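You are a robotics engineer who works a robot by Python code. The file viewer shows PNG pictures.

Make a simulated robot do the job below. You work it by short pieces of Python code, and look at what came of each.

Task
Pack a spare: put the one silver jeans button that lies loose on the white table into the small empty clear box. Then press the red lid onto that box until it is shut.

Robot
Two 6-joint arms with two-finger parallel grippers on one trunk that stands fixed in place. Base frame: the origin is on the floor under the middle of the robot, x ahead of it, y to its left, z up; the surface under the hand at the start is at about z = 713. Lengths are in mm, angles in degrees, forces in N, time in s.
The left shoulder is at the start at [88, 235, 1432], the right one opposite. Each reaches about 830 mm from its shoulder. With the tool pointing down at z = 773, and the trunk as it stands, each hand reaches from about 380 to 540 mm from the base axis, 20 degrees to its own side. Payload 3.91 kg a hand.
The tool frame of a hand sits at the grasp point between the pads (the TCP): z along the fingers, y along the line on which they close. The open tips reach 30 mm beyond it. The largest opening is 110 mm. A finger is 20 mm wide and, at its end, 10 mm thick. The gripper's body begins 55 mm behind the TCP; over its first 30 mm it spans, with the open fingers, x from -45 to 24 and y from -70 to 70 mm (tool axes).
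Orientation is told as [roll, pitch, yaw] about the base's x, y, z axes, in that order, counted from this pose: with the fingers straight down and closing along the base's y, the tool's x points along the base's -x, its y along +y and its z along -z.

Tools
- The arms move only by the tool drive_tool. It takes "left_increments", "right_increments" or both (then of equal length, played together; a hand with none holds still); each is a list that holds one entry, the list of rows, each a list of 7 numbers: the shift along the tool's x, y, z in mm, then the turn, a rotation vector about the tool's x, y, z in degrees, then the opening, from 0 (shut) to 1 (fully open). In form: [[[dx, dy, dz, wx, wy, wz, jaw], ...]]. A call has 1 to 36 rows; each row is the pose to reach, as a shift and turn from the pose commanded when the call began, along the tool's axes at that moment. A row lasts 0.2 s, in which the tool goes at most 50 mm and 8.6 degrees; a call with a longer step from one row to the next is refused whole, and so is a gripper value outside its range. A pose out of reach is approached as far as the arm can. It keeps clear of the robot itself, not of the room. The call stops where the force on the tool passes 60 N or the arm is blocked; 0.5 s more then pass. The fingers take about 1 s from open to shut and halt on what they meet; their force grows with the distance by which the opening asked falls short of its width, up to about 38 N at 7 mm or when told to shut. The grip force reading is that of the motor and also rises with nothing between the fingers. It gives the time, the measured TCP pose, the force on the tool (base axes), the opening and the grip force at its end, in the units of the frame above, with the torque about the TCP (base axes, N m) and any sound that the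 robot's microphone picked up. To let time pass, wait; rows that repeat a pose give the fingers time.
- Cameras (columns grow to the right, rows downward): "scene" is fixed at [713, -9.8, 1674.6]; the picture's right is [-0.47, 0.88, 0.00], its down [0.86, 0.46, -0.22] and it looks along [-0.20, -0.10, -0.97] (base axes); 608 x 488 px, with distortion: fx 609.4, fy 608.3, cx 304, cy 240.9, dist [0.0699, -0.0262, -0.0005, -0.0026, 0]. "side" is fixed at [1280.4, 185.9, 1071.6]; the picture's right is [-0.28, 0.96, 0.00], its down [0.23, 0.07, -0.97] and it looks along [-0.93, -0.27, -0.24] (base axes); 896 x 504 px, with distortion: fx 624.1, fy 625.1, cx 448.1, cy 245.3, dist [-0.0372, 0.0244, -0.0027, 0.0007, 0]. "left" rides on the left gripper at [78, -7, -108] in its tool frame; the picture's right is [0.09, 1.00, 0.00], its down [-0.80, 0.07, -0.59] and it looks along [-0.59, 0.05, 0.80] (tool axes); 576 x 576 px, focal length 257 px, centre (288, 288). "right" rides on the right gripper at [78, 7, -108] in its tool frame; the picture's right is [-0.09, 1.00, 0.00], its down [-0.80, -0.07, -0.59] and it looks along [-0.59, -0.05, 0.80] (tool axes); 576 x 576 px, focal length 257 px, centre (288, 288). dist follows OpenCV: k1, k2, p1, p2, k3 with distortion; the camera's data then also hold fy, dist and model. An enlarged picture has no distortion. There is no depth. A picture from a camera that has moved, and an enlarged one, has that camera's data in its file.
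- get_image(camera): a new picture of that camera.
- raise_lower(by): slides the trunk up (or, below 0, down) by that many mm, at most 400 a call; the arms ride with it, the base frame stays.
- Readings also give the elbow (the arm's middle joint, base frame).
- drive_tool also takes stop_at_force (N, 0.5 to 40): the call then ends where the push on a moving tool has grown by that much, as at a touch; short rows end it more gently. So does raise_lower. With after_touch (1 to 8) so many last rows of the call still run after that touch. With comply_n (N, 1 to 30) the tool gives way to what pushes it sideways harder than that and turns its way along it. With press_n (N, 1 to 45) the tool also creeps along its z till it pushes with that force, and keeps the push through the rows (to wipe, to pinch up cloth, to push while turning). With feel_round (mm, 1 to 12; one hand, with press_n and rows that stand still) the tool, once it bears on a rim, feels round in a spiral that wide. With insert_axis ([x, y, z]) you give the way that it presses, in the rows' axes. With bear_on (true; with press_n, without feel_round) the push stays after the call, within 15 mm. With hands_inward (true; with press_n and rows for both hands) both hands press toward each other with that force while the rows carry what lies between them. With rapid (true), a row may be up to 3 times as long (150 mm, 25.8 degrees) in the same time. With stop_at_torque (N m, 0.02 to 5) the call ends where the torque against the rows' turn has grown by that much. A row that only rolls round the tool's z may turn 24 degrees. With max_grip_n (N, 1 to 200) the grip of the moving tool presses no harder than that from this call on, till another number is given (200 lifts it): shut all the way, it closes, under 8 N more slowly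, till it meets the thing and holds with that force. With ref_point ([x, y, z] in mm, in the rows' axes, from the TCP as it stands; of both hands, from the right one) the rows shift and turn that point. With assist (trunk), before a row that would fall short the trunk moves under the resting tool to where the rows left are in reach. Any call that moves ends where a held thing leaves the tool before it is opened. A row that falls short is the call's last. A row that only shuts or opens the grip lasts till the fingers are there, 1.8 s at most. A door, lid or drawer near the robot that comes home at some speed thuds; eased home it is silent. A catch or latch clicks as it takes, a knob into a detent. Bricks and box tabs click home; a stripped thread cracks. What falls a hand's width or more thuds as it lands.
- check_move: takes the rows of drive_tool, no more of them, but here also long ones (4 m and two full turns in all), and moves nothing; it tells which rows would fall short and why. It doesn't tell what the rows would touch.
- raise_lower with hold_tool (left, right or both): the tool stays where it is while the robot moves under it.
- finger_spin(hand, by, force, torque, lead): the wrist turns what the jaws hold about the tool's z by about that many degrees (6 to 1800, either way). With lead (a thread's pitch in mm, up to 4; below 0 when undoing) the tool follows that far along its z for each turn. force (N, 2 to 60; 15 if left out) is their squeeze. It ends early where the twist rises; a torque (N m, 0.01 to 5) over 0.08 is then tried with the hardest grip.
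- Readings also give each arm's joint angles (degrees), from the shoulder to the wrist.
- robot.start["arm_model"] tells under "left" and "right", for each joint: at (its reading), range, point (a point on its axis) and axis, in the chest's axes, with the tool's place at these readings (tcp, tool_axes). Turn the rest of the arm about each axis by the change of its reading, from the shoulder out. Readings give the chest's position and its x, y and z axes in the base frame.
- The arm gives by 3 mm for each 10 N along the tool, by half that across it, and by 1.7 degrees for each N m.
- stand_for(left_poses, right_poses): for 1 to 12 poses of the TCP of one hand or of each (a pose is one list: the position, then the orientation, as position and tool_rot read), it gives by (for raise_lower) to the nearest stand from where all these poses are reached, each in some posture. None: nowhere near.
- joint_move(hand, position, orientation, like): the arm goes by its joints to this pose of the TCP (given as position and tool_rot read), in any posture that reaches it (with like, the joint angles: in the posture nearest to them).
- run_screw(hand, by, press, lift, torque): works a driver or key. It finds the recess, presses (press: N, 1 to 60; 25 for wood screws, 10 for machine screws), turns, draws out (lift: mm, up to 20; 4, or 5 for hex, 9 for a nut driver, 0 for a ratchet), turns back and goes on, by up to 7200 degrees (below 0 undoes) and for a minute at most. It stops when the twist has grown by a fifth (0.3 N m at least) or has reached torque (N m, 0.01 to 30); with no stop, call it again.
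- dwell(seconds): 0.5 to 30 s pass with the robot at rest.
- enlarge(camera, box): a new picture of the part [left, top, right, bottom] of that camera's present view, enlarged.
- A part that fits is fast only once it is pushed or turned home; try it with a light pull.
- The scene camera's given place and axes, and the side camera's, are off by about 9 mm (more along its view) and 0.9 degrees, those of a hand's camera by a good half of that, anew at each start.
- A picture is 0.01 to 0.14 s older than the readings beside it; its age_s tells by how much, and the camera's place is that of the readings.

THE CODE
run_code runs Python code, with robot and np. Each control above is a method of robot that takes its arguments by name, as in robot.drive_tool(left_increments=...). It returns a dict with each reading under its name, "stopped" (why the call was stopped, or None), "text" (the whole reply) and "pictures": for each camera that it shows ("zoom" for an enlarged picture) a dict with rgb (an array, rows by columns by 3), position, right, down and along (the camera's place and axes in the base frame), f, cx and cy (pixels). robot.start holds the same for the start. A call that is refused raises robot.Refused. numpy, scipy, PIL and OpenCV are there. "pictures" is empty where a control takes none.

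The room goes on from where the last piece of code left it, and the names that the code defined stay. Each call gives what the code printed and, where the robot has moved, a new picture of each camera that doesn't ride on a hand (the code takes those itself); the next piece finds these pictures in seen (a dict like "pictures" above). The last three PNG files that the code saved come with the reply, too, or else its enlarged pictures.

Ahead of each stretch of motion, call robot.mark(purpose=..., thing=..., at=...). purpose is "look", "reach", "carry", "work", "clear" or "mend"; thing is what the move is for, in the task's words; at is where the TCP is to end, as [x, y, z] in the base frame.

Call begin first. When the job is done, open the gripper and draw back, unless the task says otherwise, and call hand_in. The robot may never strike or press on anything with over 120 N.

Request:
begin()

```text
The code runs in /workdir/runs/start0.
time_s: 0.0
left_position: [532.2, 277.4, 1047.1]
left_tool_rot: [0.1, 0.1, 0.0]
left_force: [-1.2, -0.2, -0.4]
left_ft_torque: [-0.03, 0.01, 0.04]
left_opening: 109.8
left_finger_force: 0.1
left_joint angles: [25.8, 13.2, 0.0, 90.2, 14.7, -115.0, 6.9]
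left_elbow: [259.2, 303.6, 1130.0]
right_position: [494.3, -141.3, 993.6]
right_tool_rot: [0.1, 0.1, 0.0]
right_force: [0.5, -0.6, 0.4]
right_ft_torque: [0.02, -0.01, 0.02]
right_opening: 109.8
right_finger_force: 0.0
right_joint angles: [19.4, -9.8, 0.0, 90.3, -9.0, -108.9, 4.9]
right_elbow: [210.9, -169.2, 1109.1]
trunk travel left (down, up): [-925.0, 15.0]
chest position: [5.9, 1.4, 1429.2]
chest axes: [[1.0, -0.0002, -0.0039], [0.0002, 1.0, -0.0007], [0.0039, 0.0007, 1.0]]
at 0 s; pictures: scene, side
```

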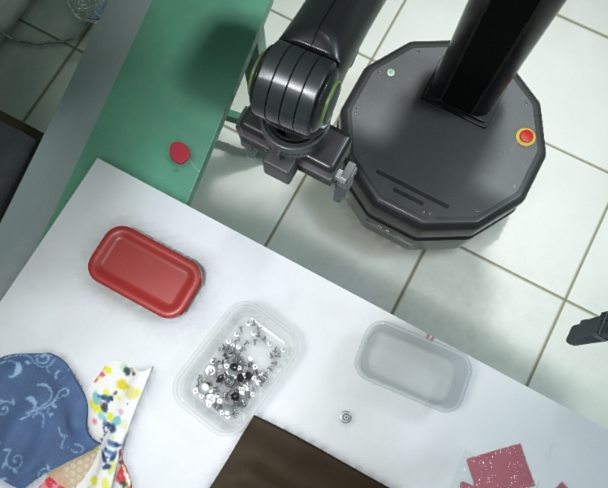

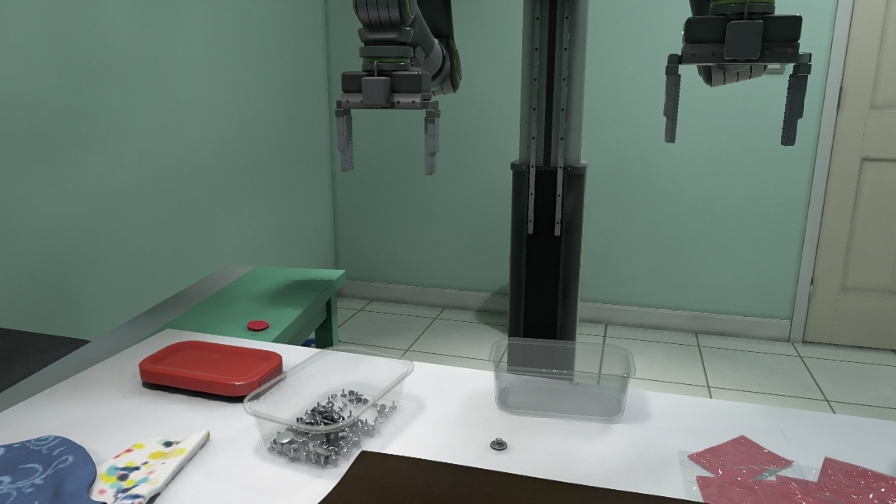

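```python
from PIL import Image
import json
print(robot.start.keys())
print(robot.start['arm_model'])
for k,v in robot.start['pictures'].items():
    print(k,{a:b for a,b in v.items() if a!='rgb'})
def save(p,name):
    Image.fromarray(np.asarray(p['rgb']).astype(np.uint8)).save(name)
Z={}
for nm,cam,box in [('s_lid','scene',[70,200,220,340]),('s_box','scene',[330,300,490,440]),('d_box','side',[470,320,650,460])]:
    r=robot.enlarge(camera=cam,box=box)
    Z[nm]=r['pictures']['zoom']
    print(nm,{a:b for a,b in Z[nm].items() if a!='rgb'},Z[nm]['rgb'].shape)
    save(Z[nm],nm+'.png')
```

```text
dict_keys(['stopped', 'text', 'time_s', 'left_position', 'left_tool_rot', 'left_force', 'left_ft_torque', 'left_opening', 'left_finger_force', 'left_joint angles', 'left_elbow', 'right_position', 'right_tool_rot', 'right_force', 'right_ft_torque', 'right_opening', 'right_finger_force', 'right_joint angles', 'right_elbow', 'trunk travel left (down, up)', 'chest position', 'chest axes', 'pictures', 'arm_model'])
{'left': {'at': [25.79, 13.23, 0.0, 90.25, 14.74, -115.01, 6.86], 'range': [[-66.0, 170.0], [-23.0, 147.0], [0.0, 0.0], [2.0, 144.0], [-164.0, 164.0], [-115.0, 115.0], [-172.0, 172.0]], 'point': [[74.4, 164.0, 0.6], [81.9, 233.5, 2.4], [127.9, 255.0, -89.5], [253.3, 303.1, -295.4], [345.4, 297.1, -273.1], [522.3, 275.6, -188.5], [522.6, 275.6, -243.5]], 'axis': [[0.001, -0.9687, -0.2481], [0.8987, -0.108, 0.425], [0.0, 0.0, 0.0], [-0.0074, -0.9728, -0.2314], [-0.8968, 0.1088, -0.4288], [-0.1197, -0.9928, -0.0016], [-0.0068, -0.0008, 1.0]], 'slides': [False, False, False, False, False, False, False], 'tcp': [523.5, 275.7, -378.5], 'tool_axes': [[-1.0, 0.0003, -0.0068], [0.0003, 1.0, 0.0008], [0.0068, 0.0008, -1.0]]}, 'right': {'at': [19.38, -9.8, 0.0, 90.31, -9.01, -108.91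, 4.94], 'range': [[-66.0, 170.0], [-23.0, 147.0], [0.0, 0.0], [2.0, 144.0], [-164.0, 164.0], [-115.0, 115.0], [-172.0, 172.0]], 'point': [[74.4, -166.0, 0.4], [80.1, -235.8, 1.3], [112.3, -216.5, -96.8], [206.3, -169.9, -319.1], [299.8, -158.7, -307.1], [485.2, -142.7, -241.9], [485.6, -142.7, -296.9]], 'axis': [[-0.001, -0.9691, 0.2467], [-0.942, -0.0819, -0.3254], [0.0, 0.0, 0.0], [0.1363, -0.9796, -0.148], [0.9404, 0.0809, 0.3305], [0.0857, -0.9963, -0.0001], [0.0068, 0.0007, -1.0]], 'slides': [False, False, False, False, False, False, False], 'tcp': [486.5, -142.6, -431.9], 'tool_axes': [[-1.0, 0.0004, -0.0068], [0.0004, 1.0, 0.0007], [0.0068, 0.0007, -1.0]]}}
scene {'position': array([ 713. ,   -9.8, 1674.6]), 'right': array([-0.4678,  0.8839,  0.    ]), 'down': array([ 0.8613,  0.4558, -0.2243]), 'along': array([-0.1982, -0.1049, -0.9745]), 'f': 609.4, 'cx': 304.0, 'cy': 240.9, 'fy': 608.3, 'dist': array([ 0.0699, -0.0262, -0.0005, -0.0026,  0.    ]), 'model': 'radial', 'age_s': 0.022}
right {'position': array([ 416.3, -135. , 1104.2]), 'right': array([0.0875, 0.9962, 0.    ]), 'down': array([ 0.8017, -0.0704,  0.5935]), 'along': array([ 0.5913, -0.052 , -0.8048]), 'f': 257.4, 'cx': 288.0, 'cy': 288.0, 'age_s': 0.042}
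left {'position': array([ 452.5,  270.5, 1155.1]), 'right': array([-8.620e-02,  9.963e-01, -9.000e-04]), 'down': array([0.8015, 0.0698, 0.594 ]), 'along': array([ 0.5918,  0.0505, -0.8045]), 'f': 257.4, 'cx': 288.0, 'cy': 288.0, 'age_s': 0.049}
side {'position': array([1280.4,  185.9, 1071.6]), 'right': array([-0.2805,  0.9599,  0.    ]), 'down': array([ 0.2336,  0.0683, -0.9699]), 'along': array([-0.931 , -0.2721, -0.2433]), 'f': 624.1, 'cx': 448.1, 'cy': 245.3, 'fy': 625.1, 'dist': array([-0.0372,  0.0244, -0.0027,  0.0007,  0.    ]), 'model': 'radial', 'age_s': 0.035}
s_lid {'position': array([ 713. ,   -9.8, 1674.6]), 'right': array([-0.4678,  0.8839,  0.    ]), 'down': array([ 0.8613,  0.4558, -0.2243]), 'along': array([-0.1982, -0.1049, -0.9745]), 'f': 2120.6, 'cx': 851.4, 'cy': 142.1, 'age_s': 0.022} (486, 608, 3)
s_box {'position': array([ 713. ,   -9.8, 1674.6]), 'right': array([-0.4678,  0.8839,  0.    ]), 'down': array([ 0.8613,  0.4558, -0.2243]), 'along': array([-0.1982, -0.1049, -0.9745]), 'f': 2128.1, 'cx': -64.8, 'cy': -205.9, 'age_s': 0.022} (486, 608, 3)
d_box {'position': array([1280.4,  185.9, 1071.6]), 'right': array([-0.2805,  0.9599,  0.    ]), 'down': array([ 0.2336,  0.0683, -0.9699]), 'along': array([-0.931 , -0.2721, -0.2433]), 'f': 2223.8, 'cx': 46.3, 'cy': -266.3, 'age_s': 0.035} (506, 896, 3)
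at 0 s; pictures: s_lid.png, s_box.png, d_box.png
```

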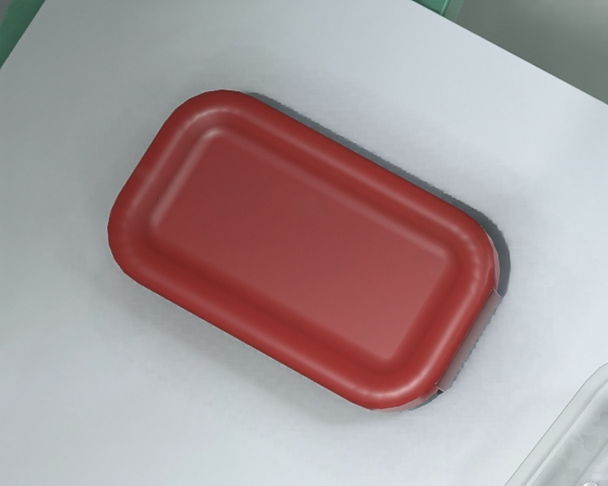

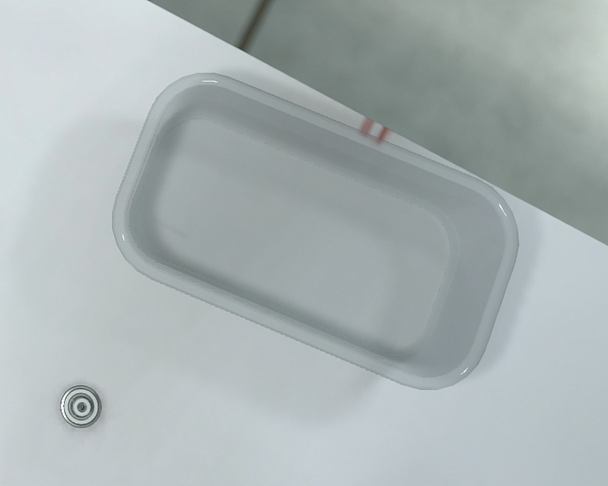

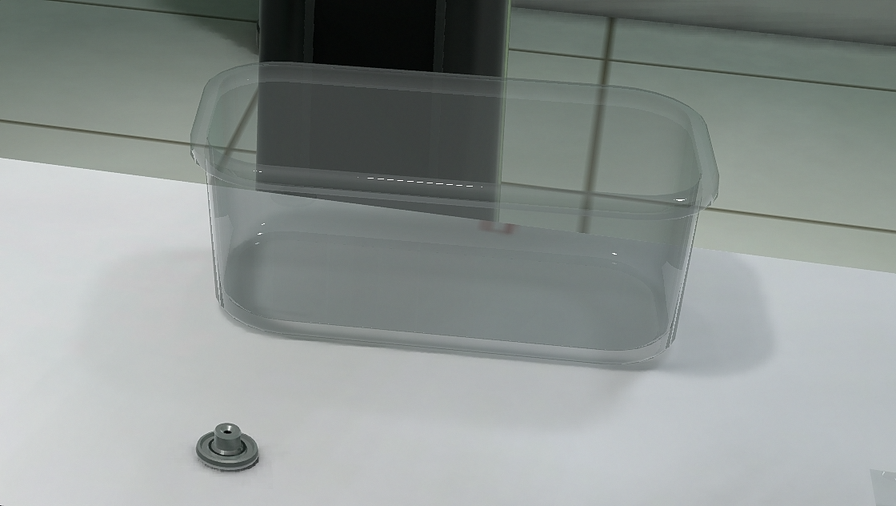

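```python
r=robot.enlarge(camera='side',box=[125,320,305,420]); Z['d_lid']=r['pictures']['zoom']; save(Z['d_lid'],'d_lid.png')
for c in ['left','right']:
    Z[c+'0']=robot.get_image(camera=c)['pictures'][c]; save(Z[c+'0'],c+'0.png')
```

```text
at 0 s; pictures: d_lid.png, left0.png, right0.png
```

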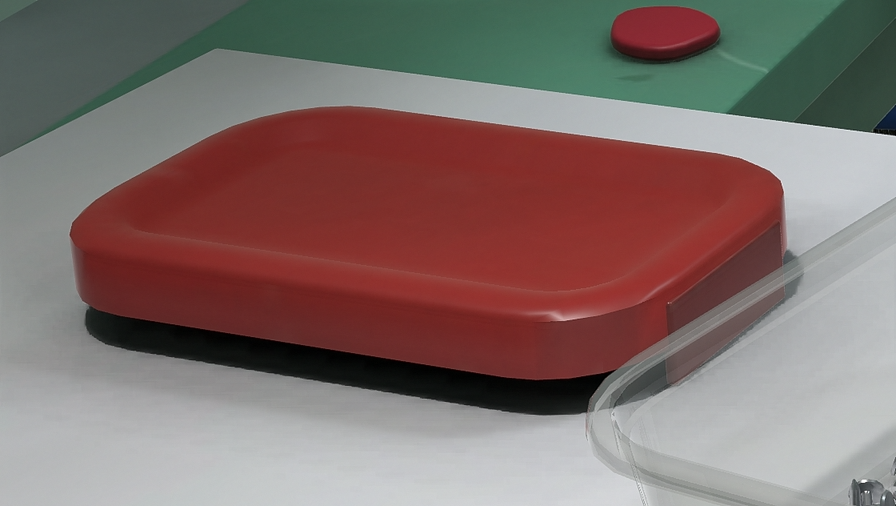

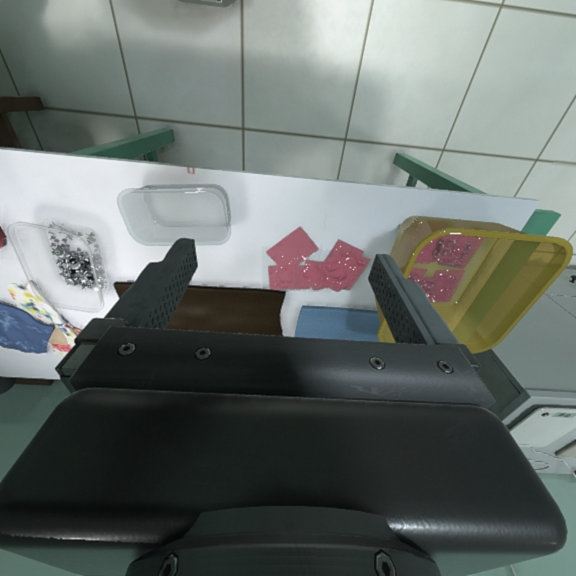

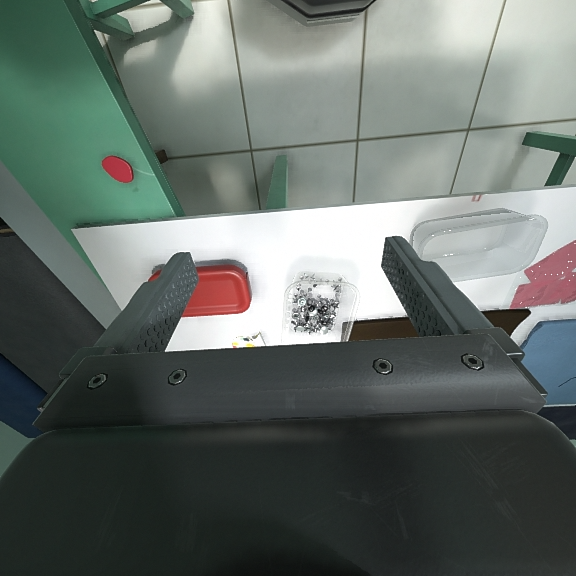

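```python
import cv2
from scipy.spatial.transform import Rotation as Rot
def ray(p,u,v):
    f=p['f']; fy=p.get('fy',f)
    if 'dist' in p and p['dist'] is not None:
        K=np.array([[f,0,p['cx']],[0,fy,p['cy']],[0,0,1]])
        x,y=cv2.undistortPoints(np.array([[[u,v]]],float),K,np.array(p['dist']))[0,0]
    else:
        x=(u-p['cx'])/f; y=(v-p['cy'])/fy
    d=np.array(p['along'])+x*np.array(p['right'])+y*np.array(p['down'])
    return np.array(p['position'],float),d/np.linalg.norm(d)
def onz(p,u,v,z):
    o,d=ray(p,u,v); return o+d*(z-o[2])/d[2]
def tri(*obs):
    A=np.zeros((3,3));b=np.zeros(3);R=[]
    for p,u,v in obs:
        o,d=ray(p,u,v);M=np.eye(3)-np.outer(d,d);A+=M;b+=M@o;R.append((o,M))
    x=np.linalg.solve(A,b)
    return x,[float(np.linalg.norm(M@(x-o))) for o,M in R]
def proj(p,X):
    X=np.atleast_2d(X)-np.array(p['position'])
    x=X@np.array(p['right']);y=X@np.array(p['down']);z=X@np.array(p['along'])
    x=x/z;y=y/z
    if 'dist' in p and p['dist'] is not None:
        k1,k2,p1,p2,k3=p['dist'];r2=x*x+y*y
        s=1+k1*r2+k2*r2**2+k3*r2**3
        x,y=x*s+2*p1*x*y+p2*(r2+2*x*x),y*s+p1*(r2+2*y*y)+2*p2*x*y
    return np.c_[p['cx']+p['f']*x,p['cy']+p.get('fy',p['f'])*y]
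np.set_printoptions(precision=1,suppress=True)
print('button top',tri((Z['s_box'],81,407),(Z['d_box'],227,429)))
print('red mark',tri((Z['s_box'],375,130),(Z['d_box'],497,228)),tri((Z['left0'],191,171),(Z['right0'],477,197)))
print('table corner',tri((robot.start['pictures']['scene'],99,158),(Z['d_lid'],217,48)),tri((robot.start['pictures']['scene'],99,158),(Z['right0'],72,229)))
print('tab corner near',tri((Z['s_lid'],440,390),(Z['d_lid'],668,304)))
print('tab corner far',tri((Z['s_lid'],496,290),(Z['d_lid'],780,223)))
for nm,cam,box in [('d_lid2','side',[235,340,305,400]),('d_lid3','side',[130,340,200,400]),('d_btn','side',[474,425,524,460])]:
    r=robot.enlarge(camera=cam,box=box)
    Z[nm]=r['pictures']['zoom']
    save(Z[nm],nm+'.png')
```

```text
button top (array([728.2,  73.4, 728. ]), [4.129026049546732, 4.129026049546689])
red mark (array([562. , 135. , 718.6]), [3.078201734406082, 3.078201734406043]) (array([555.9, 128. , 725.5]), [0.6147261789739156, 0.6147261789736569])
table corner (array([ 551.6, -474.5,  718.8]), [1.4445895619229514, 1.444589561922963]) (array([ 550.9, -474.4,  731.5]), [5.4134784786881, 5.413478478688023])
tab corner near (array([ 705.4, -215.4,  741.6]), [2.7051245434075892, 2.7051245434075297])
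tab corner far (array([ 655.2, -215.8,  740. ]), [3.089657676515807, 3.089657676515663])
at 0 s; pictures: d_lid2.png, d_lid3.png, d_btn.png
```

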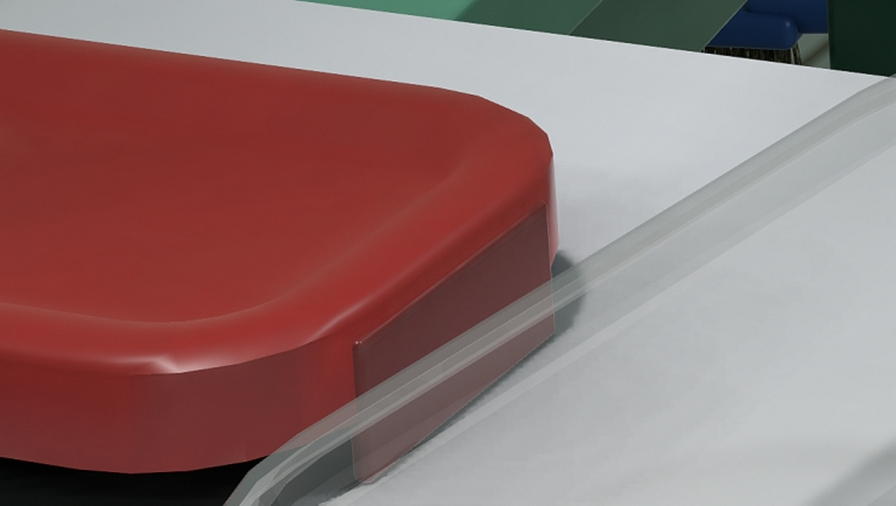

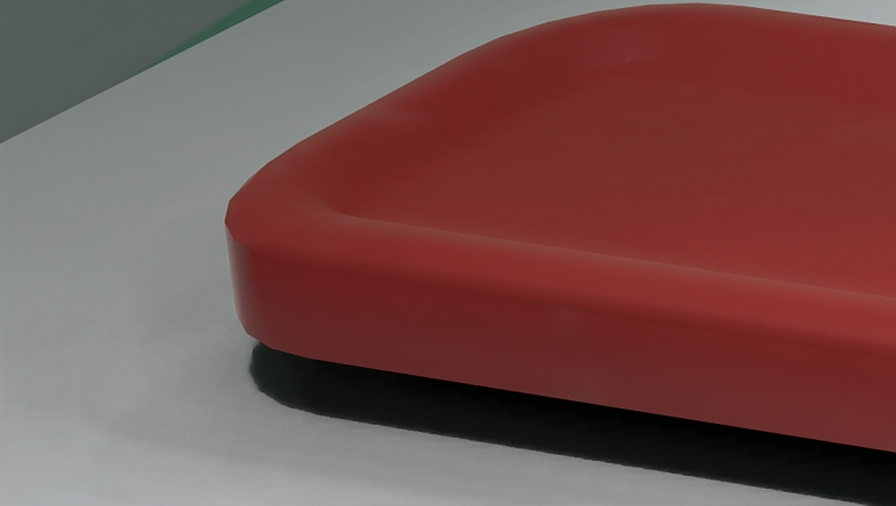

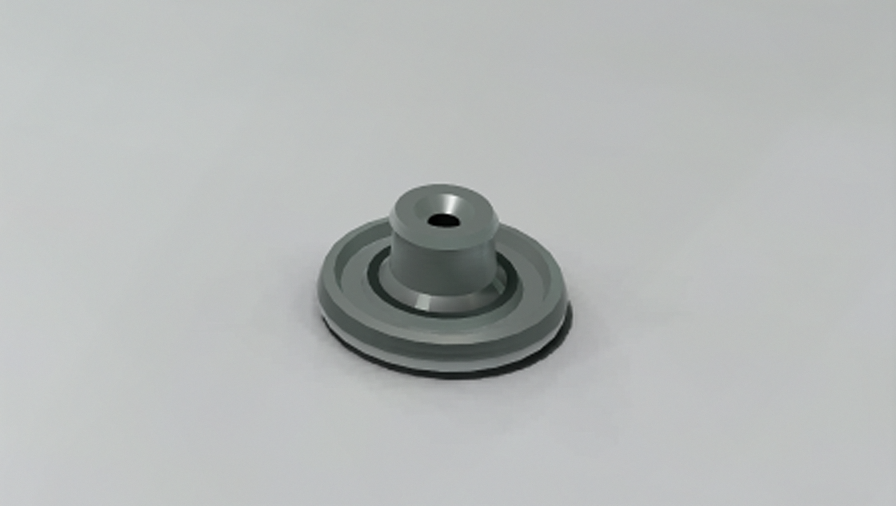

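```python
from PIL import ImageDraw
def zoom(nm,cam,box,sv=True):
    r=robot.enlarge(camera=cam,box=[int(b) for b in box]); Z[nm]=r['pictures']['zoom']
    if sv: save(Z[nm],nm+'.png')
    return Z[nm]
R0=np.diag([-1.,1,-1])
def toolR(rpy): return Rot.from_euler('xyz',rpy,degrees=True).as_matrix()@R0
def overlay(p,pts,name,col=(255,255,0),r=2,lines=None):
    im=Image.fromarray(np.asarray(p['rgb']).astype(np.uint8)).copy(); d=ImageDraw.Draw(im)
    if pts is not None:
        for u,v in proj(p,pts): d.ellipse([u-r,v-r,u+r,v+r],outline=col)
    for L in (lines or []):
        d.line([tuple(q) for q in proj(p,L)],fill=col,width=1)
    if name: im.save(name)
    return im
def tips(pos,rpy,op):
    P=np.array([[x,s*(op/2+t),30] for s in(-1,1) for x in(-10,10) for t in(0,10)])
    return np.array(pos)+P@toolR(rpy).T
S=robot.start
TL=tips(S['left_position'],S['left_tool_rot'],109.8);TR=tips(S['right_position'],S['right_tool_rot'],109.8)
def mosaic(ims,name,cols=2):
    w=max(i.size[0] for i in ims);h=max(i.size[1] for i in ims);rows=(len(ims)+cols-1)//cols
    M=Image.new('RGB',(w*cols,h*rows))
    for k,i in enumerate(ims): M.paste(i,((k%cols)*w,(k//cols)*h))
    M.save(name)
a=overlay(zoom('d_R','side',[310,100,470,190],False),TR,None);b=overlay(zoom('d_L','side',[650,70,820,166],False),TL,None)
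mosaic([a,b],'m1.png',1)
a=overlay(zoom('l_f1','left',[120,220,216,316],False),TL,None);b=overlay(zoom('l_f2','left',[350,235,446,331],False),TL,None)
mosaic([a,b],'m2.png')
a=overlay(zoom('r_f1','right',[120,235,216,331],False),TR,None);b=overlay(zoom('r_f2','right',[365,220,461,316],False),TR,None)
mosaic([a,b],'m3.png')
```

```text
at 0 s; pictures: m1.png, m2.png, m3.png
```

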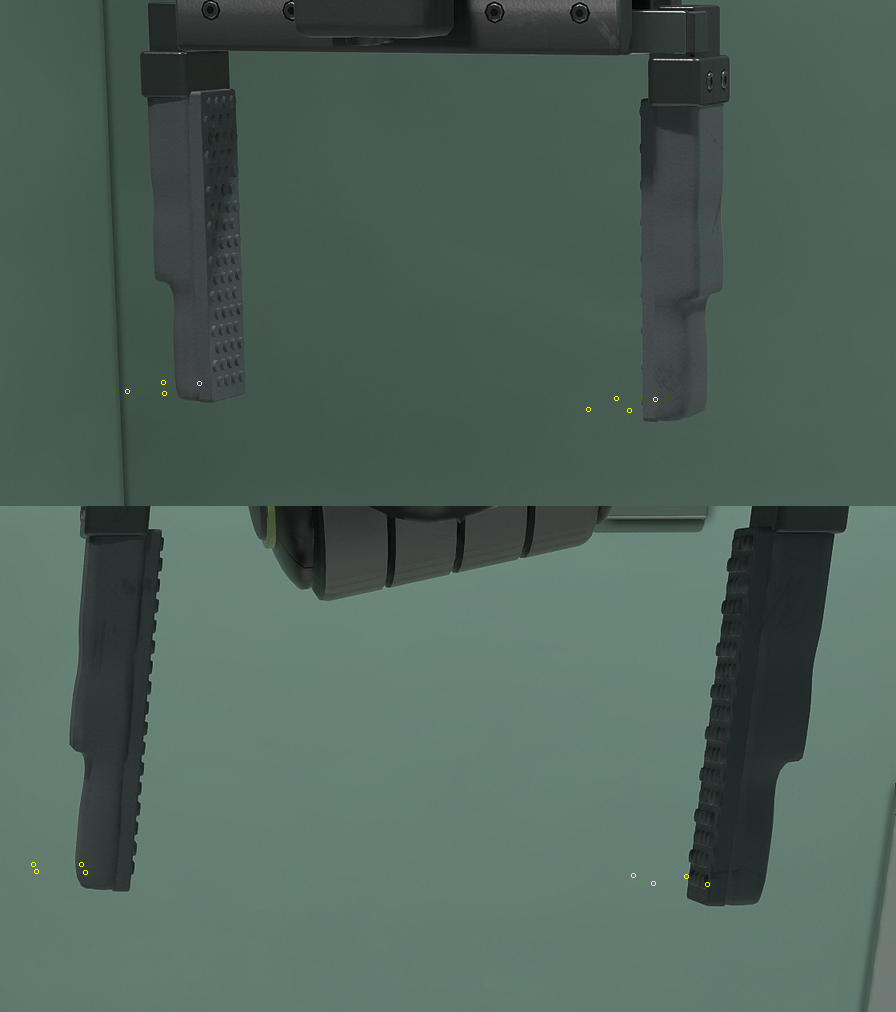

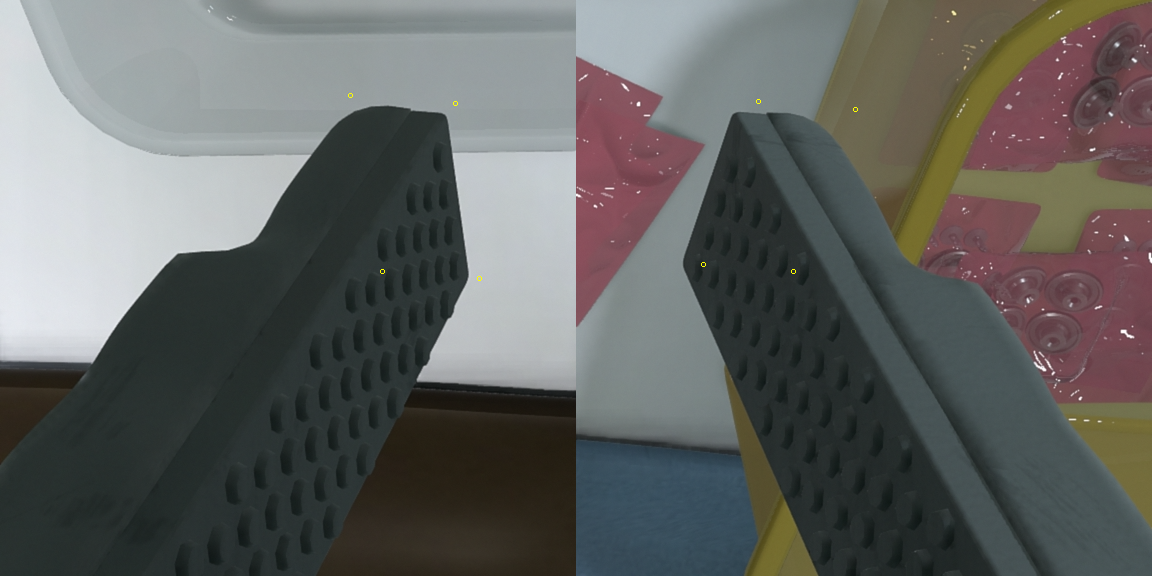

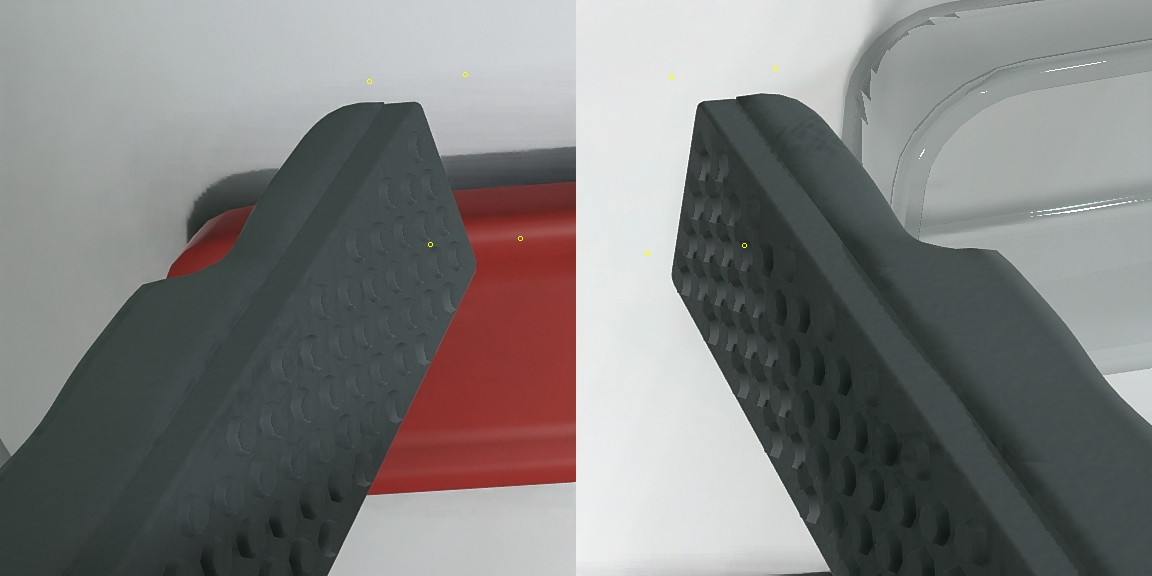

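```python
P0=dict(robot.start['pictures'])
def look(nm,cam,X,half=None,base=None):
    p=base or P0[cam]; u,v=proj(p,X)[0]; H,W=p['rgb'].shape[:2]
    hw=W/12 if half is None else half; hh=hw*H/W
    if not(0<=u<W and 0<=v<H): return None
    l=min(max(u-hw,0),W-2*hw); t=min(max(v-hh,0),H-2*hh)
    z=zoom(nm,cam,[l,t,l+2*hw,t+2*hh],False)
    return z
def crop(z,X,s=150):
    u,v=proj(z,X)[0]; H,W=z['rgb'].shape[:2]
    l=int(min(max(u-s,0),W-2*s));t=int(min(max(v-s,0),H-2*s))
    q=dict(z);q['rgb']=z['rgb'][t:t+2*s,l:l+2*s];q['cx']=z['cx']-l;q['cy']=z['cy']-t
    return q
LM={'mark':np.array([560,132,718.]),'corner':np.array([551,-474,718.]),
    'brown':onz(P0['scene'],255,415,720),'pink':onz(P0['scene'],520,444,720),
    'cloth':onz(P0['scene'],153,366,720),'tile':onz(P0['right'],357,140,0)}
print(LM)
C={}
def sheet(names,fn,cams=('scene','side','left','right')):
    ims=[]
    for n in names:
        for c in cams:
            z=look('t',c,LM[n])
            if z is None: ims.append(Image.new('RGB',(300,300))); continue
            C[n,c]=crop(z,LM[n]); ims.append(overlay(C[n,c],None,None))
    mosaic(ims,fn,len(cams))
sheet(['mark','corner','brown'],'m1.png');sheet(['pink','cloth','tile'],'m2.png')
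```

```text
{'mark': array([560., 132., 718.]), 'corner': array([ 551., -474.,  718.]), 'brown': array([790.4, -51.8, 720. ]), 'pink': array([641.9, 313.7, 720. ]), 'cloth': array([ 799.5, -224. ,  720. ]), 'tile': array([564.5, 111.2,   0. ])}
at 0 s; pictures: m1.png, m2.png
```

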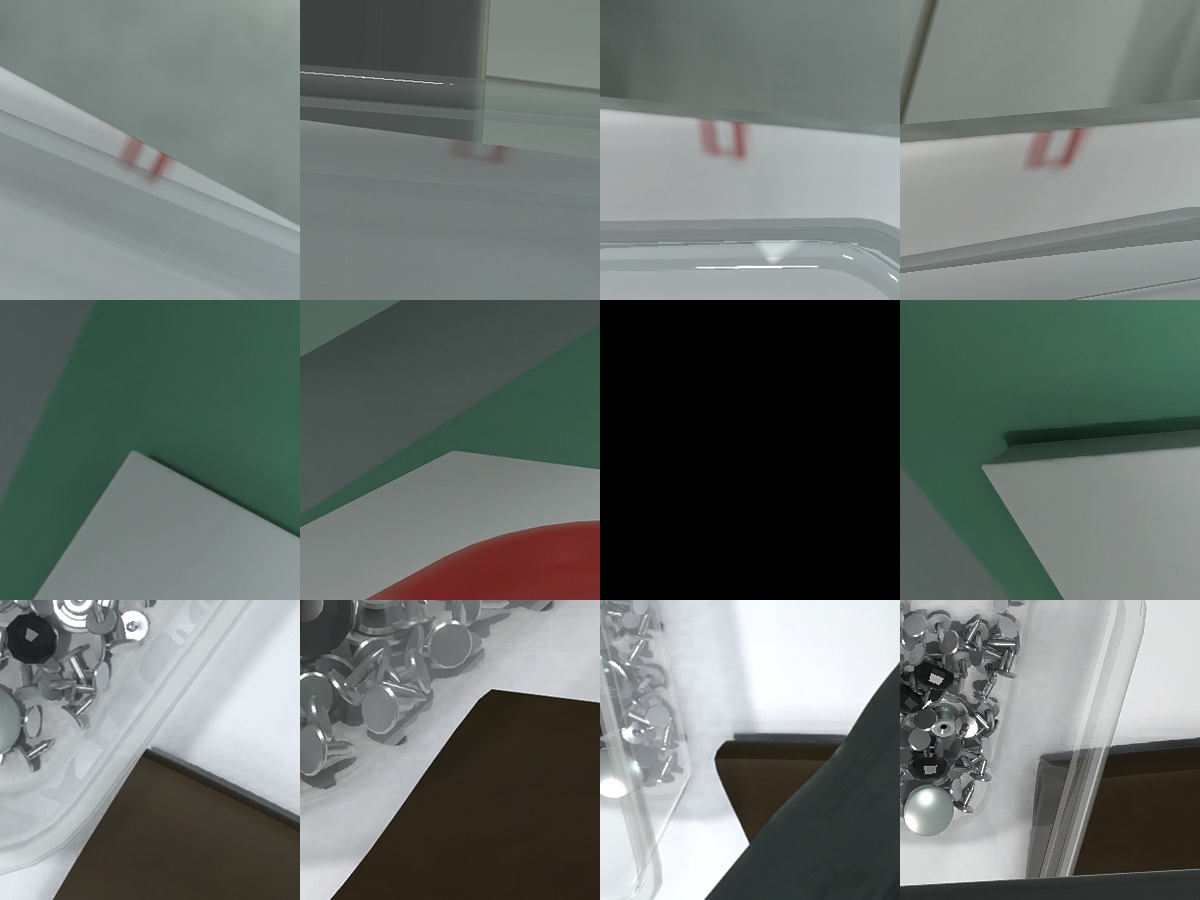

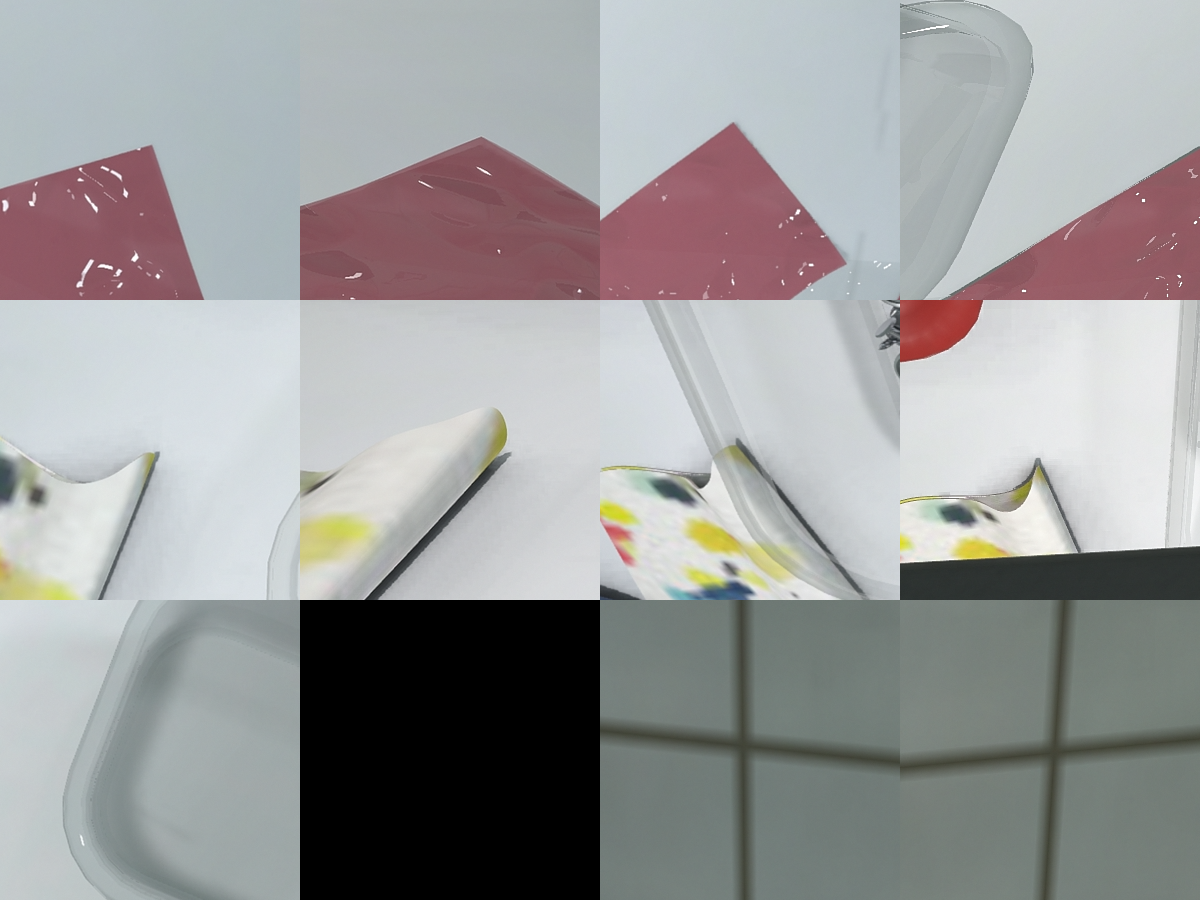

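```python
LM['t2']=onz(P0['scene'],566,299,0);LM['t3']=onz(P0['scene'],410,276,0)
LM['t4']=onz(P0['right'],250,150,0);LM['t5']=onz(P0['right'],469,130,0)
print(LM)
sheet(['t2','t4','t5'],'m1.png')
overlay(zoom('s_L','scene',[506,290,608,372],False),TL,'m2.png')
```

```text
{'mark': array([560., 132., 718.]), 'corner': array([ 551., -474.,  718.]), 'brown': array([790.4, -51.8, 720. ]), 'pink': array([641.9, 313.7, 720. ]), 'cloth': array([ 799.5, -224. ,  720. ]), 'tile': array([564.5, 111.2,   0. ]), 't2': array([181.5, 519.8,   0. ]), 't3': array([323.2, 117.4,   0. ]), 't4': array([ 562.4, -293.6,    0. ]), 't5': array([568.1, 518.3,   0. ])}
at 0 s; pictures: m1.png, m2.png
```

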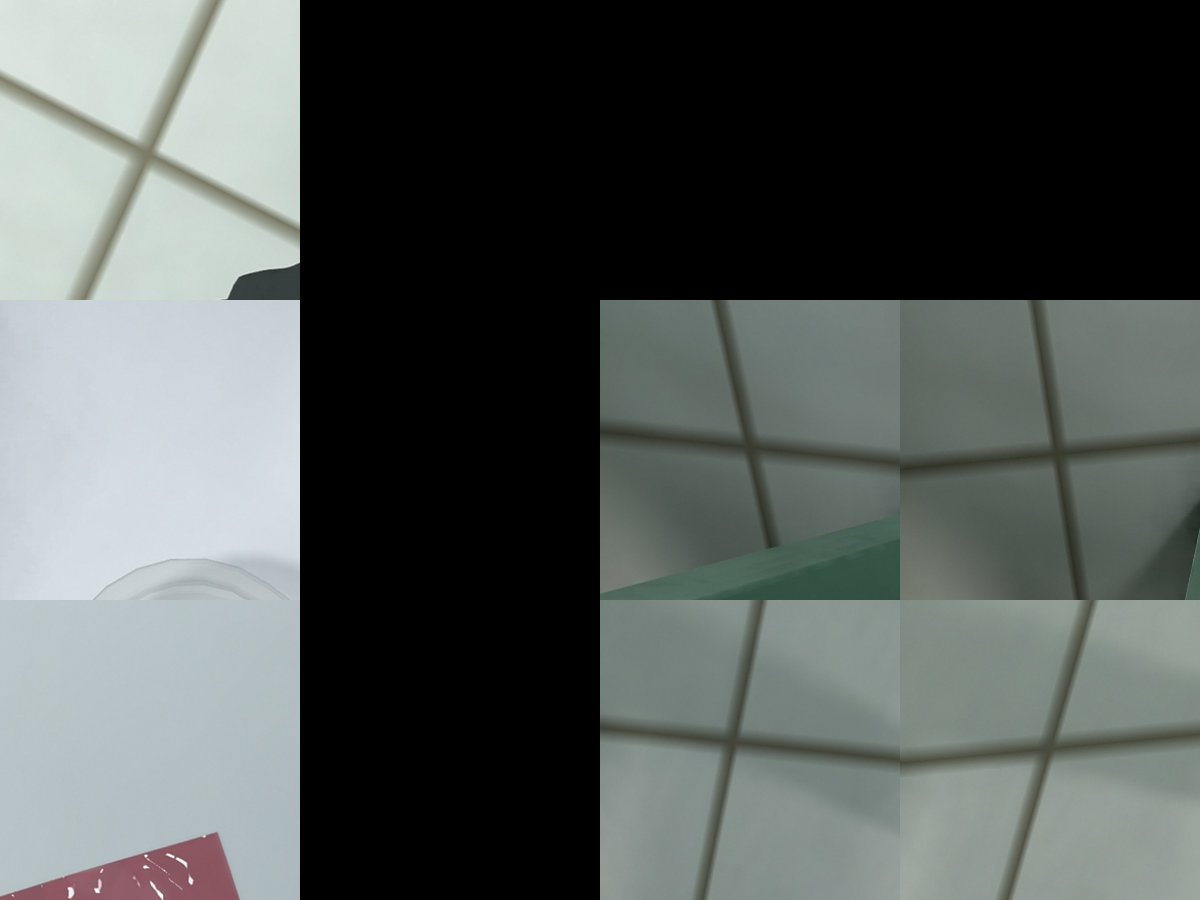

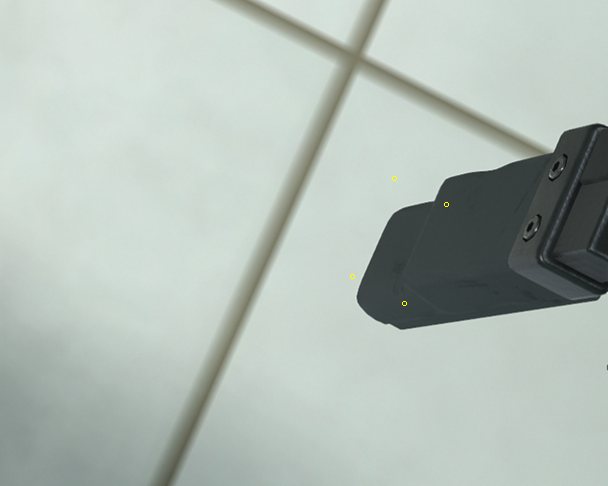

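```python
from scipy.optimize import least_squares
CAMS=['scene','side','left','right']
COR={c:np.zeros(6) for c in CAMS}
def fix(p,c,cor=None):
    k=COR[c] if cor is None else cor
    A=np.array([p['right'],p['down'],p['along']],float).T
    U,_,Vt=np.linalg.svd(A);A=U@Vt
    q=dict(p);q['position']=np.array(p['position'])+A@k[:3]
    B=A@Rot.from_rotvec(np.radians(k[3:])).as_matrix()
    q['right'],q['down'],q['along']=B.T
    return q
OBS=[] # name,cam,pic,u,v,sigma
def ob(n,c,u,v,s=2,pic=None): OBS.append((n,c,pic or C[n,c],u%300 if pic is None else u,v%300 if pic is None else v,s))
ob('mark','scene',147,159,3);ob('mark','side',479,151,3);ob('mark','left',724,139,3);ob('mark','right',1056,149,3)
ob('corner','scene',132,450);ob('corner','side',453,451);ob('corner','right',982,465)
ob('pink','scene',152,145);ob('pink','side',482,137);ob('pink','left',734,122)
ob('cloth','scene',160,451,3);ob('cloth','side',512,453,3);ob('cloth','left',737,437,3);ob('cloth','right',1038,457,3)
ob('tile','left',743,746);ob('tile','right',1055,752)
ob('t4','left',751,447);ob('t4','right',1058,454);ob('t5','left',733,741);ob('t5','right',1049,749);ob('t2','scene',148,155)
ob('btn','scene',81,407,1.5,Z['s_box']);ob('btn','side',444,206,4,Z['d_btn']);LM['btn']=np.array([728,73,728.])
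ob('tab1','scene',439,390,2,Z['s_lid']);ob('tab1','side',358,343,5,Z['d_lid2']);LM['tab1']=np.array([705,-215,741.])
ob('tab2','scene',496,290,2,Z['s_lid']);ob('tab2','side',546,205,5,Z['d_lid2']);LM['tab2']=np.array([655,-215,741.])
FOB=[] # cam,pic,u,v,sig,(pos,rpy,op),sx,sy
hl=(S['left_position'],S['left_tool_rot'],109.8);hr=(S['right_position'],S['right_tool_rot'],109.8)
for a in [('left','l_f1',446,113,3,hl,1,-1),('left','l_f1',469,277,3,hl,-1,-1),('left','l_f2',158,112,3,hl,1,1),('left','l_f2',106,265,3,hl,-1,1),
 ('right','r_f1',420,101,3,hr,1,-1),('right','r_f1',477,268,3,hr,-1,-1),('right','r_f2',122,101,3,hr,1,1),('right','r_f2',95,279,3,hr,-1,1),
 ('side','d_R',211,403,3,hr,-1,-1),('side','d_R',246,393,3,hr,1,-1),('side','d_R',643,421,3,hr,-1,1),
 ('side','d_L',130,385,3,hl,-1,-1),('side','d_L',686,393,3,hl,1,1),('side','d_L',708,400,3,hl,-1,1),('scene','s_L',402,329,5,hl,-1,-1)]:
    FOB.append((a[0],Z[a[1]])+a[2:])
# hand camera in tool frame, as reported
for c,h in (('left',hl),('right',hr)):
    print(c,toolR(h[1]).T@(P0[c]['position']-np.array(h[0])))
ONTABLE=['mark','corner','cloth']
def BA(verbose=True):
    names=sorted({o[0] for o in OBS})
    def res(x):
        cor={c:x[6*i:6*i+6] for i,c in enumerate(CAMS)};e,w,zt,zf=x[24:28]
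        L={n:x[28+3*i:31+3*i] for i,n in enumerate(names)};r=[]
        for n,c,p,u,v,s in OBS: r+=list((proj(fix(p,c,cor[c]),L[n])[0]-[u,v])/s)
        for c,p,u,v,s,h,sx,sy in FOB:
            X=np.array(h[0])+toolR(h[1])@[sx*w,sy*(h[2]/2+e),zf]
            r+=list((proj(fix(p,c,cor[c]),X)[0]-[u,v])/s)
        for c in CAMS:
            k=1 if c in('scene','side') else .55
            r+=list(cor[c][:3]/(np.array([5,5,8])*k))+list(cor[c][3:]/(.55*k))
        r+=[(e-.5)/.7,(w-10)/.4,(zt-713)/5,(zf-30)/.5]
        for n in ONTABLE: r.append((L[n][2]-zt)/.5)
        for n in ['tile','t2','t4','t5']: r.append(L[n][2]/1)
        a=L['t5']-L['tile'];r+=list((L['tile']-L['t4']-a)[:2]/1.5)+list((L['t5']-L['t2']-[a[1],-a[0],0])[:2]/3)
        return np.array(r)
    x0=np.r_[np.concatenate([COR[c] for c in CAMS]),.5,10,715,30,np.concatenate([LM[n] for n in names])]
    s=least_squares(res,x0,loss='soft_l1');x=s.x
    sd=np.sqrt(np.diag(np.linalg.inv(s.jac.T@s.jac)))
    for i,c in enumerate(CAMS): COR[c]=x[6*i:6*i+6];print(c,np.round(COR[c],2).tolist())
    print('e,w,zt,zf',x[24:28],sd[24:28])
    for i,n in enumerate(names): LM[n]=x[28+3*i:31+3*i];print(n,LM[n],sd[28+3*i:31+3*i])
    r=res(x)
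    if verbose:
        for i,o in enumerate(OBS+FOB):
            if np.abs(r[2*i:2*i+2]).max()>1: print('  res',i,o[0],o[1] if isinstance(o[1],str) else '',r[2*i:2*i+2])
    print('cost',s.cost)
BA()
```

```text
left [  79.9   -6.7 -107.9]
right [  78.2    6.5 -110.5]
scene [-4.4, 0.67, -5.53, 0.38, 0.07, -0.54]
side [-10.63, -0.32, -2.56, 0.17, -0.04, -0.27]
left [0.61, -0.85, -4.56, -0.32, 0.35, -0.04]
right [0.92, -3.56, 7.33, -0.0, 0.07, -0.11]
e,w,zt,zf [  0.9   9.7 718.7  30. ] [0.2 0.1 0.9 0.5]
btn [725.2  67.  727.7] [1.  0.8 1. ]
cloth [ 797.5 -225.7  718.8] [1. 1. 1.]
corner [ 552.9 -485.8  718.5] [1.1 1.2 1. ]
mark [557.3 128.  719. ] [0.9 0.6 0.8]
pink [633.6 311.4 721.1] [1.  0.5 0.9]
t2 [167.5 514.2  -0. ] [3.7 2.5 1. ]
t4 [ 565.5 -287.2   -0. ] [3.1 1.8 1. ]
t5 [566.2 513.2  -0. ] [3.1 1.9 1. ]
tab1 [ 705.9 -223.5  741.7] [1.2 1.2 1.3]
tab2 [ 655.2 -224.2  740.2] [1.3 1.2 1.3]
tile [565.8 113.    0. ] [3.  1.6 1. ]
  res 23 tab1 scene [-1.1 -0. ]
cost 10.90862228427951
at 0 s; pictures: none, as the robot has not moved
```

```python
def rrect(cx,cy,yaw,L,W,r,z,n=8):
    # long axis along y at yaw=0
    pts=[]
    for k,(sx,sy) in enumerate([(1,1),(-1,1),(-1,-1),(1,-1)]):
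        for a in np.linspace(k*90,k*90+90,n):
            pts.append([sx*(W/2-r)+r*np.cos(np.radians(a)),sy*(L/2-r)+r*np.sin(np.radians(a))])
    pts.append(pts[0]);pts=np.array(pts);c,s=np.cos(np.radians(yaw)),np.sin(np.radians(yaw))
    return np.c_[cx+c*pts[:,0]-s*pts[:,1],cy+s*pts[:,0]+c*pts[:,1],np.full(len(pts),z)]
def sdr(P,cx,cy,yaw,L,W,r):
    c,s=np.cos(np.radians(yaw)),np.sin(np.radians(yaw));d=P[:,:2]-[cx,cy]
    q=np.abs(np.c_[c*d[:,0]+s*d[:,1],-s*d[:,0]+c*d[:,1]])-[W/2-r,L/2-r]
    return np.linalg.norm(np.maximum(q,0),axis=1)+np.minimum(q.max(1),0)-r
sb=fix(Z['s_box'],'scene');sl=fix(Z['s_lid'],'scene')
bp=[(112,225),(114,203),(134,150),(155,101),(170,83),(191,73),(215,73),(300,106),(400,146),(485,181),(507,198),(518,222),(518,250),(500,303),(480,360),(462,380),(438,389),(412,387),(300,340),(200,297),(138,270),(119,250)]
for z in (770,775,780):
    P=np.array([onz(sb,u,v,z) for u,v in bp]);s=least_squares(lambda x:sdr(P,*x),[620,130,-5,160,90,25]);print(z,s.x,np.abs(s.fun).max())
    if z==775: box=s.x
im=Z['s_lid']['rgb'].astype(int);m=((im[...,0]-im[...,1])>25).astype(np.uint8)
cn=max(cv2.findContours(m,cv2.RETR_EXTERNAL,cv2.CHAIN_APPROX_NONE)[0],key=len)[:,0]
P=np.array([onz(sl,u,v,735) for u,v in cn[::5]]);s=least_squares(lambda x:sdr(P,*x),[680,-300,0,160,90,25]);print('lid',s.x,np.abs(s.fun).max());lid=s.x
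zoom('l_box','left',[105,150,245,290],False);zoom('r_box','right',[400,165,560,325],False)
ims=[overlay(fix(Z[n],c),None,None,lines=[rrect(*box,775)]) for n,c in[('s_box','scene'),('d_box','side'),('l_box','left'),('r_box','right')]]
mosaic(ims[:1]+ims[2:],'m1.png',3);ims[1].save('m2.png')
overlay(fix(Z['d_lid'],'side'),None,'m3.png',lines=[rrect(*lid,z) for z in(718.7,727,741)])
```

```text
770 [613.9 116.4   6.2 163.4  90.5  24.3] 0.4770944616187016
775 [614.4 115.7   6.2 162.5  90.   24.2] 0.4744725492513737
780 [615.  115.    6.2 161.6  89.5  24.1] 0.47185069738822705
lid [ 679.4 -311.5   -0.1  173.    98.    30.2] 1.0300002033413378
at 0 s; pictures: m1.png, m2.png, m3.png
```

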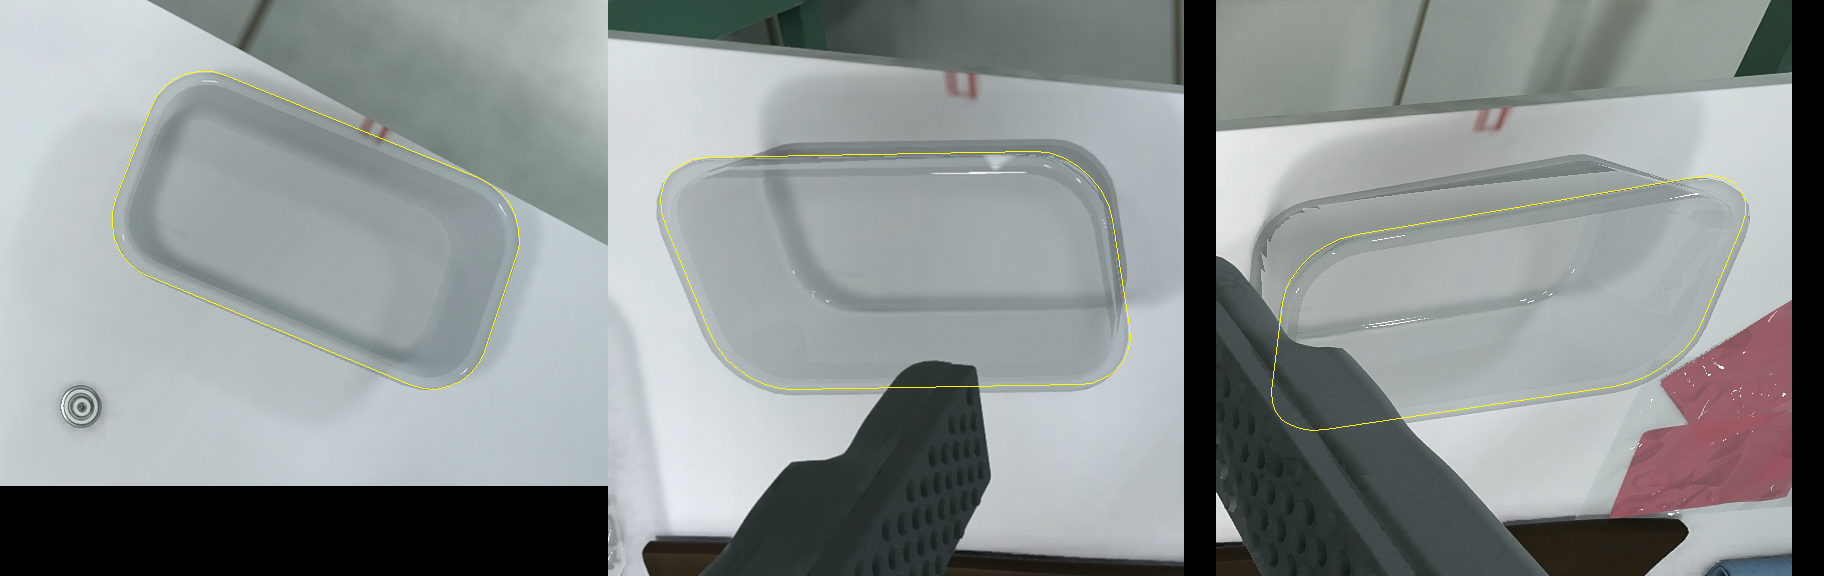

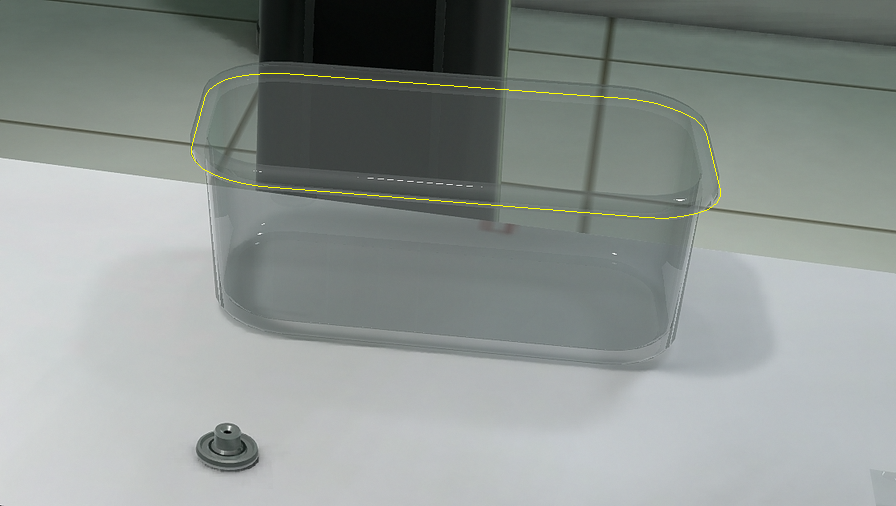

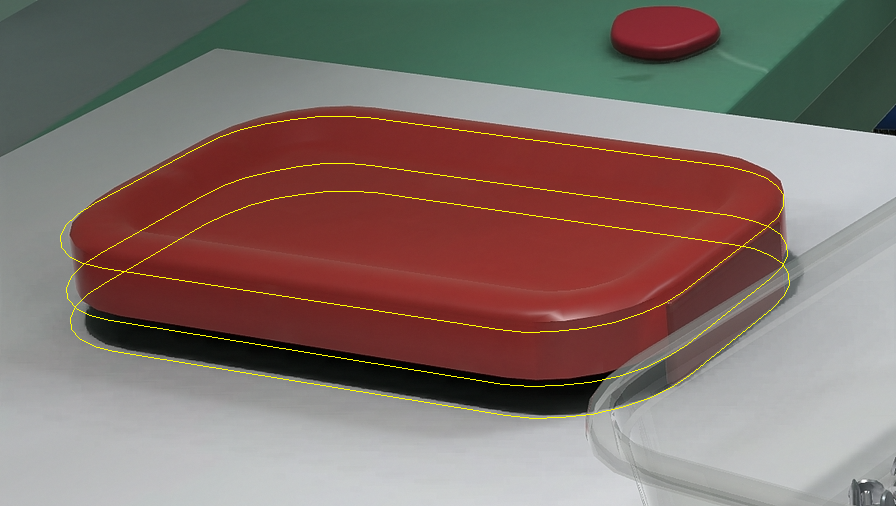

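```python
lp=[[725,67,749,0,0,0],[725,67,840,0,0,0],[614,115,840,0,0,6],[614,115,752,0,0,6],[560,330,880,0,0,0]]
rp=[[679,-310,754,0,0,90],[679,-310,860,0,0,90],[614,115,860,0,0,96],[614,115,790,0,0,96]]
print(robot.stand_for(left_poses=lp,right_poses=rp)['text'])
print(robot.stand_for(left_poses=lp)['text'])
print(robot.stand_for(right_poses=rp)['text'])
print(robot.stand_for(right_poses=[[610,185,810,0,0,96],[610,185,830,0,0,96]])['text'])
```

```text
by: None
by: None
by: None
by: None
at 0 s; pictures: scene, side
```

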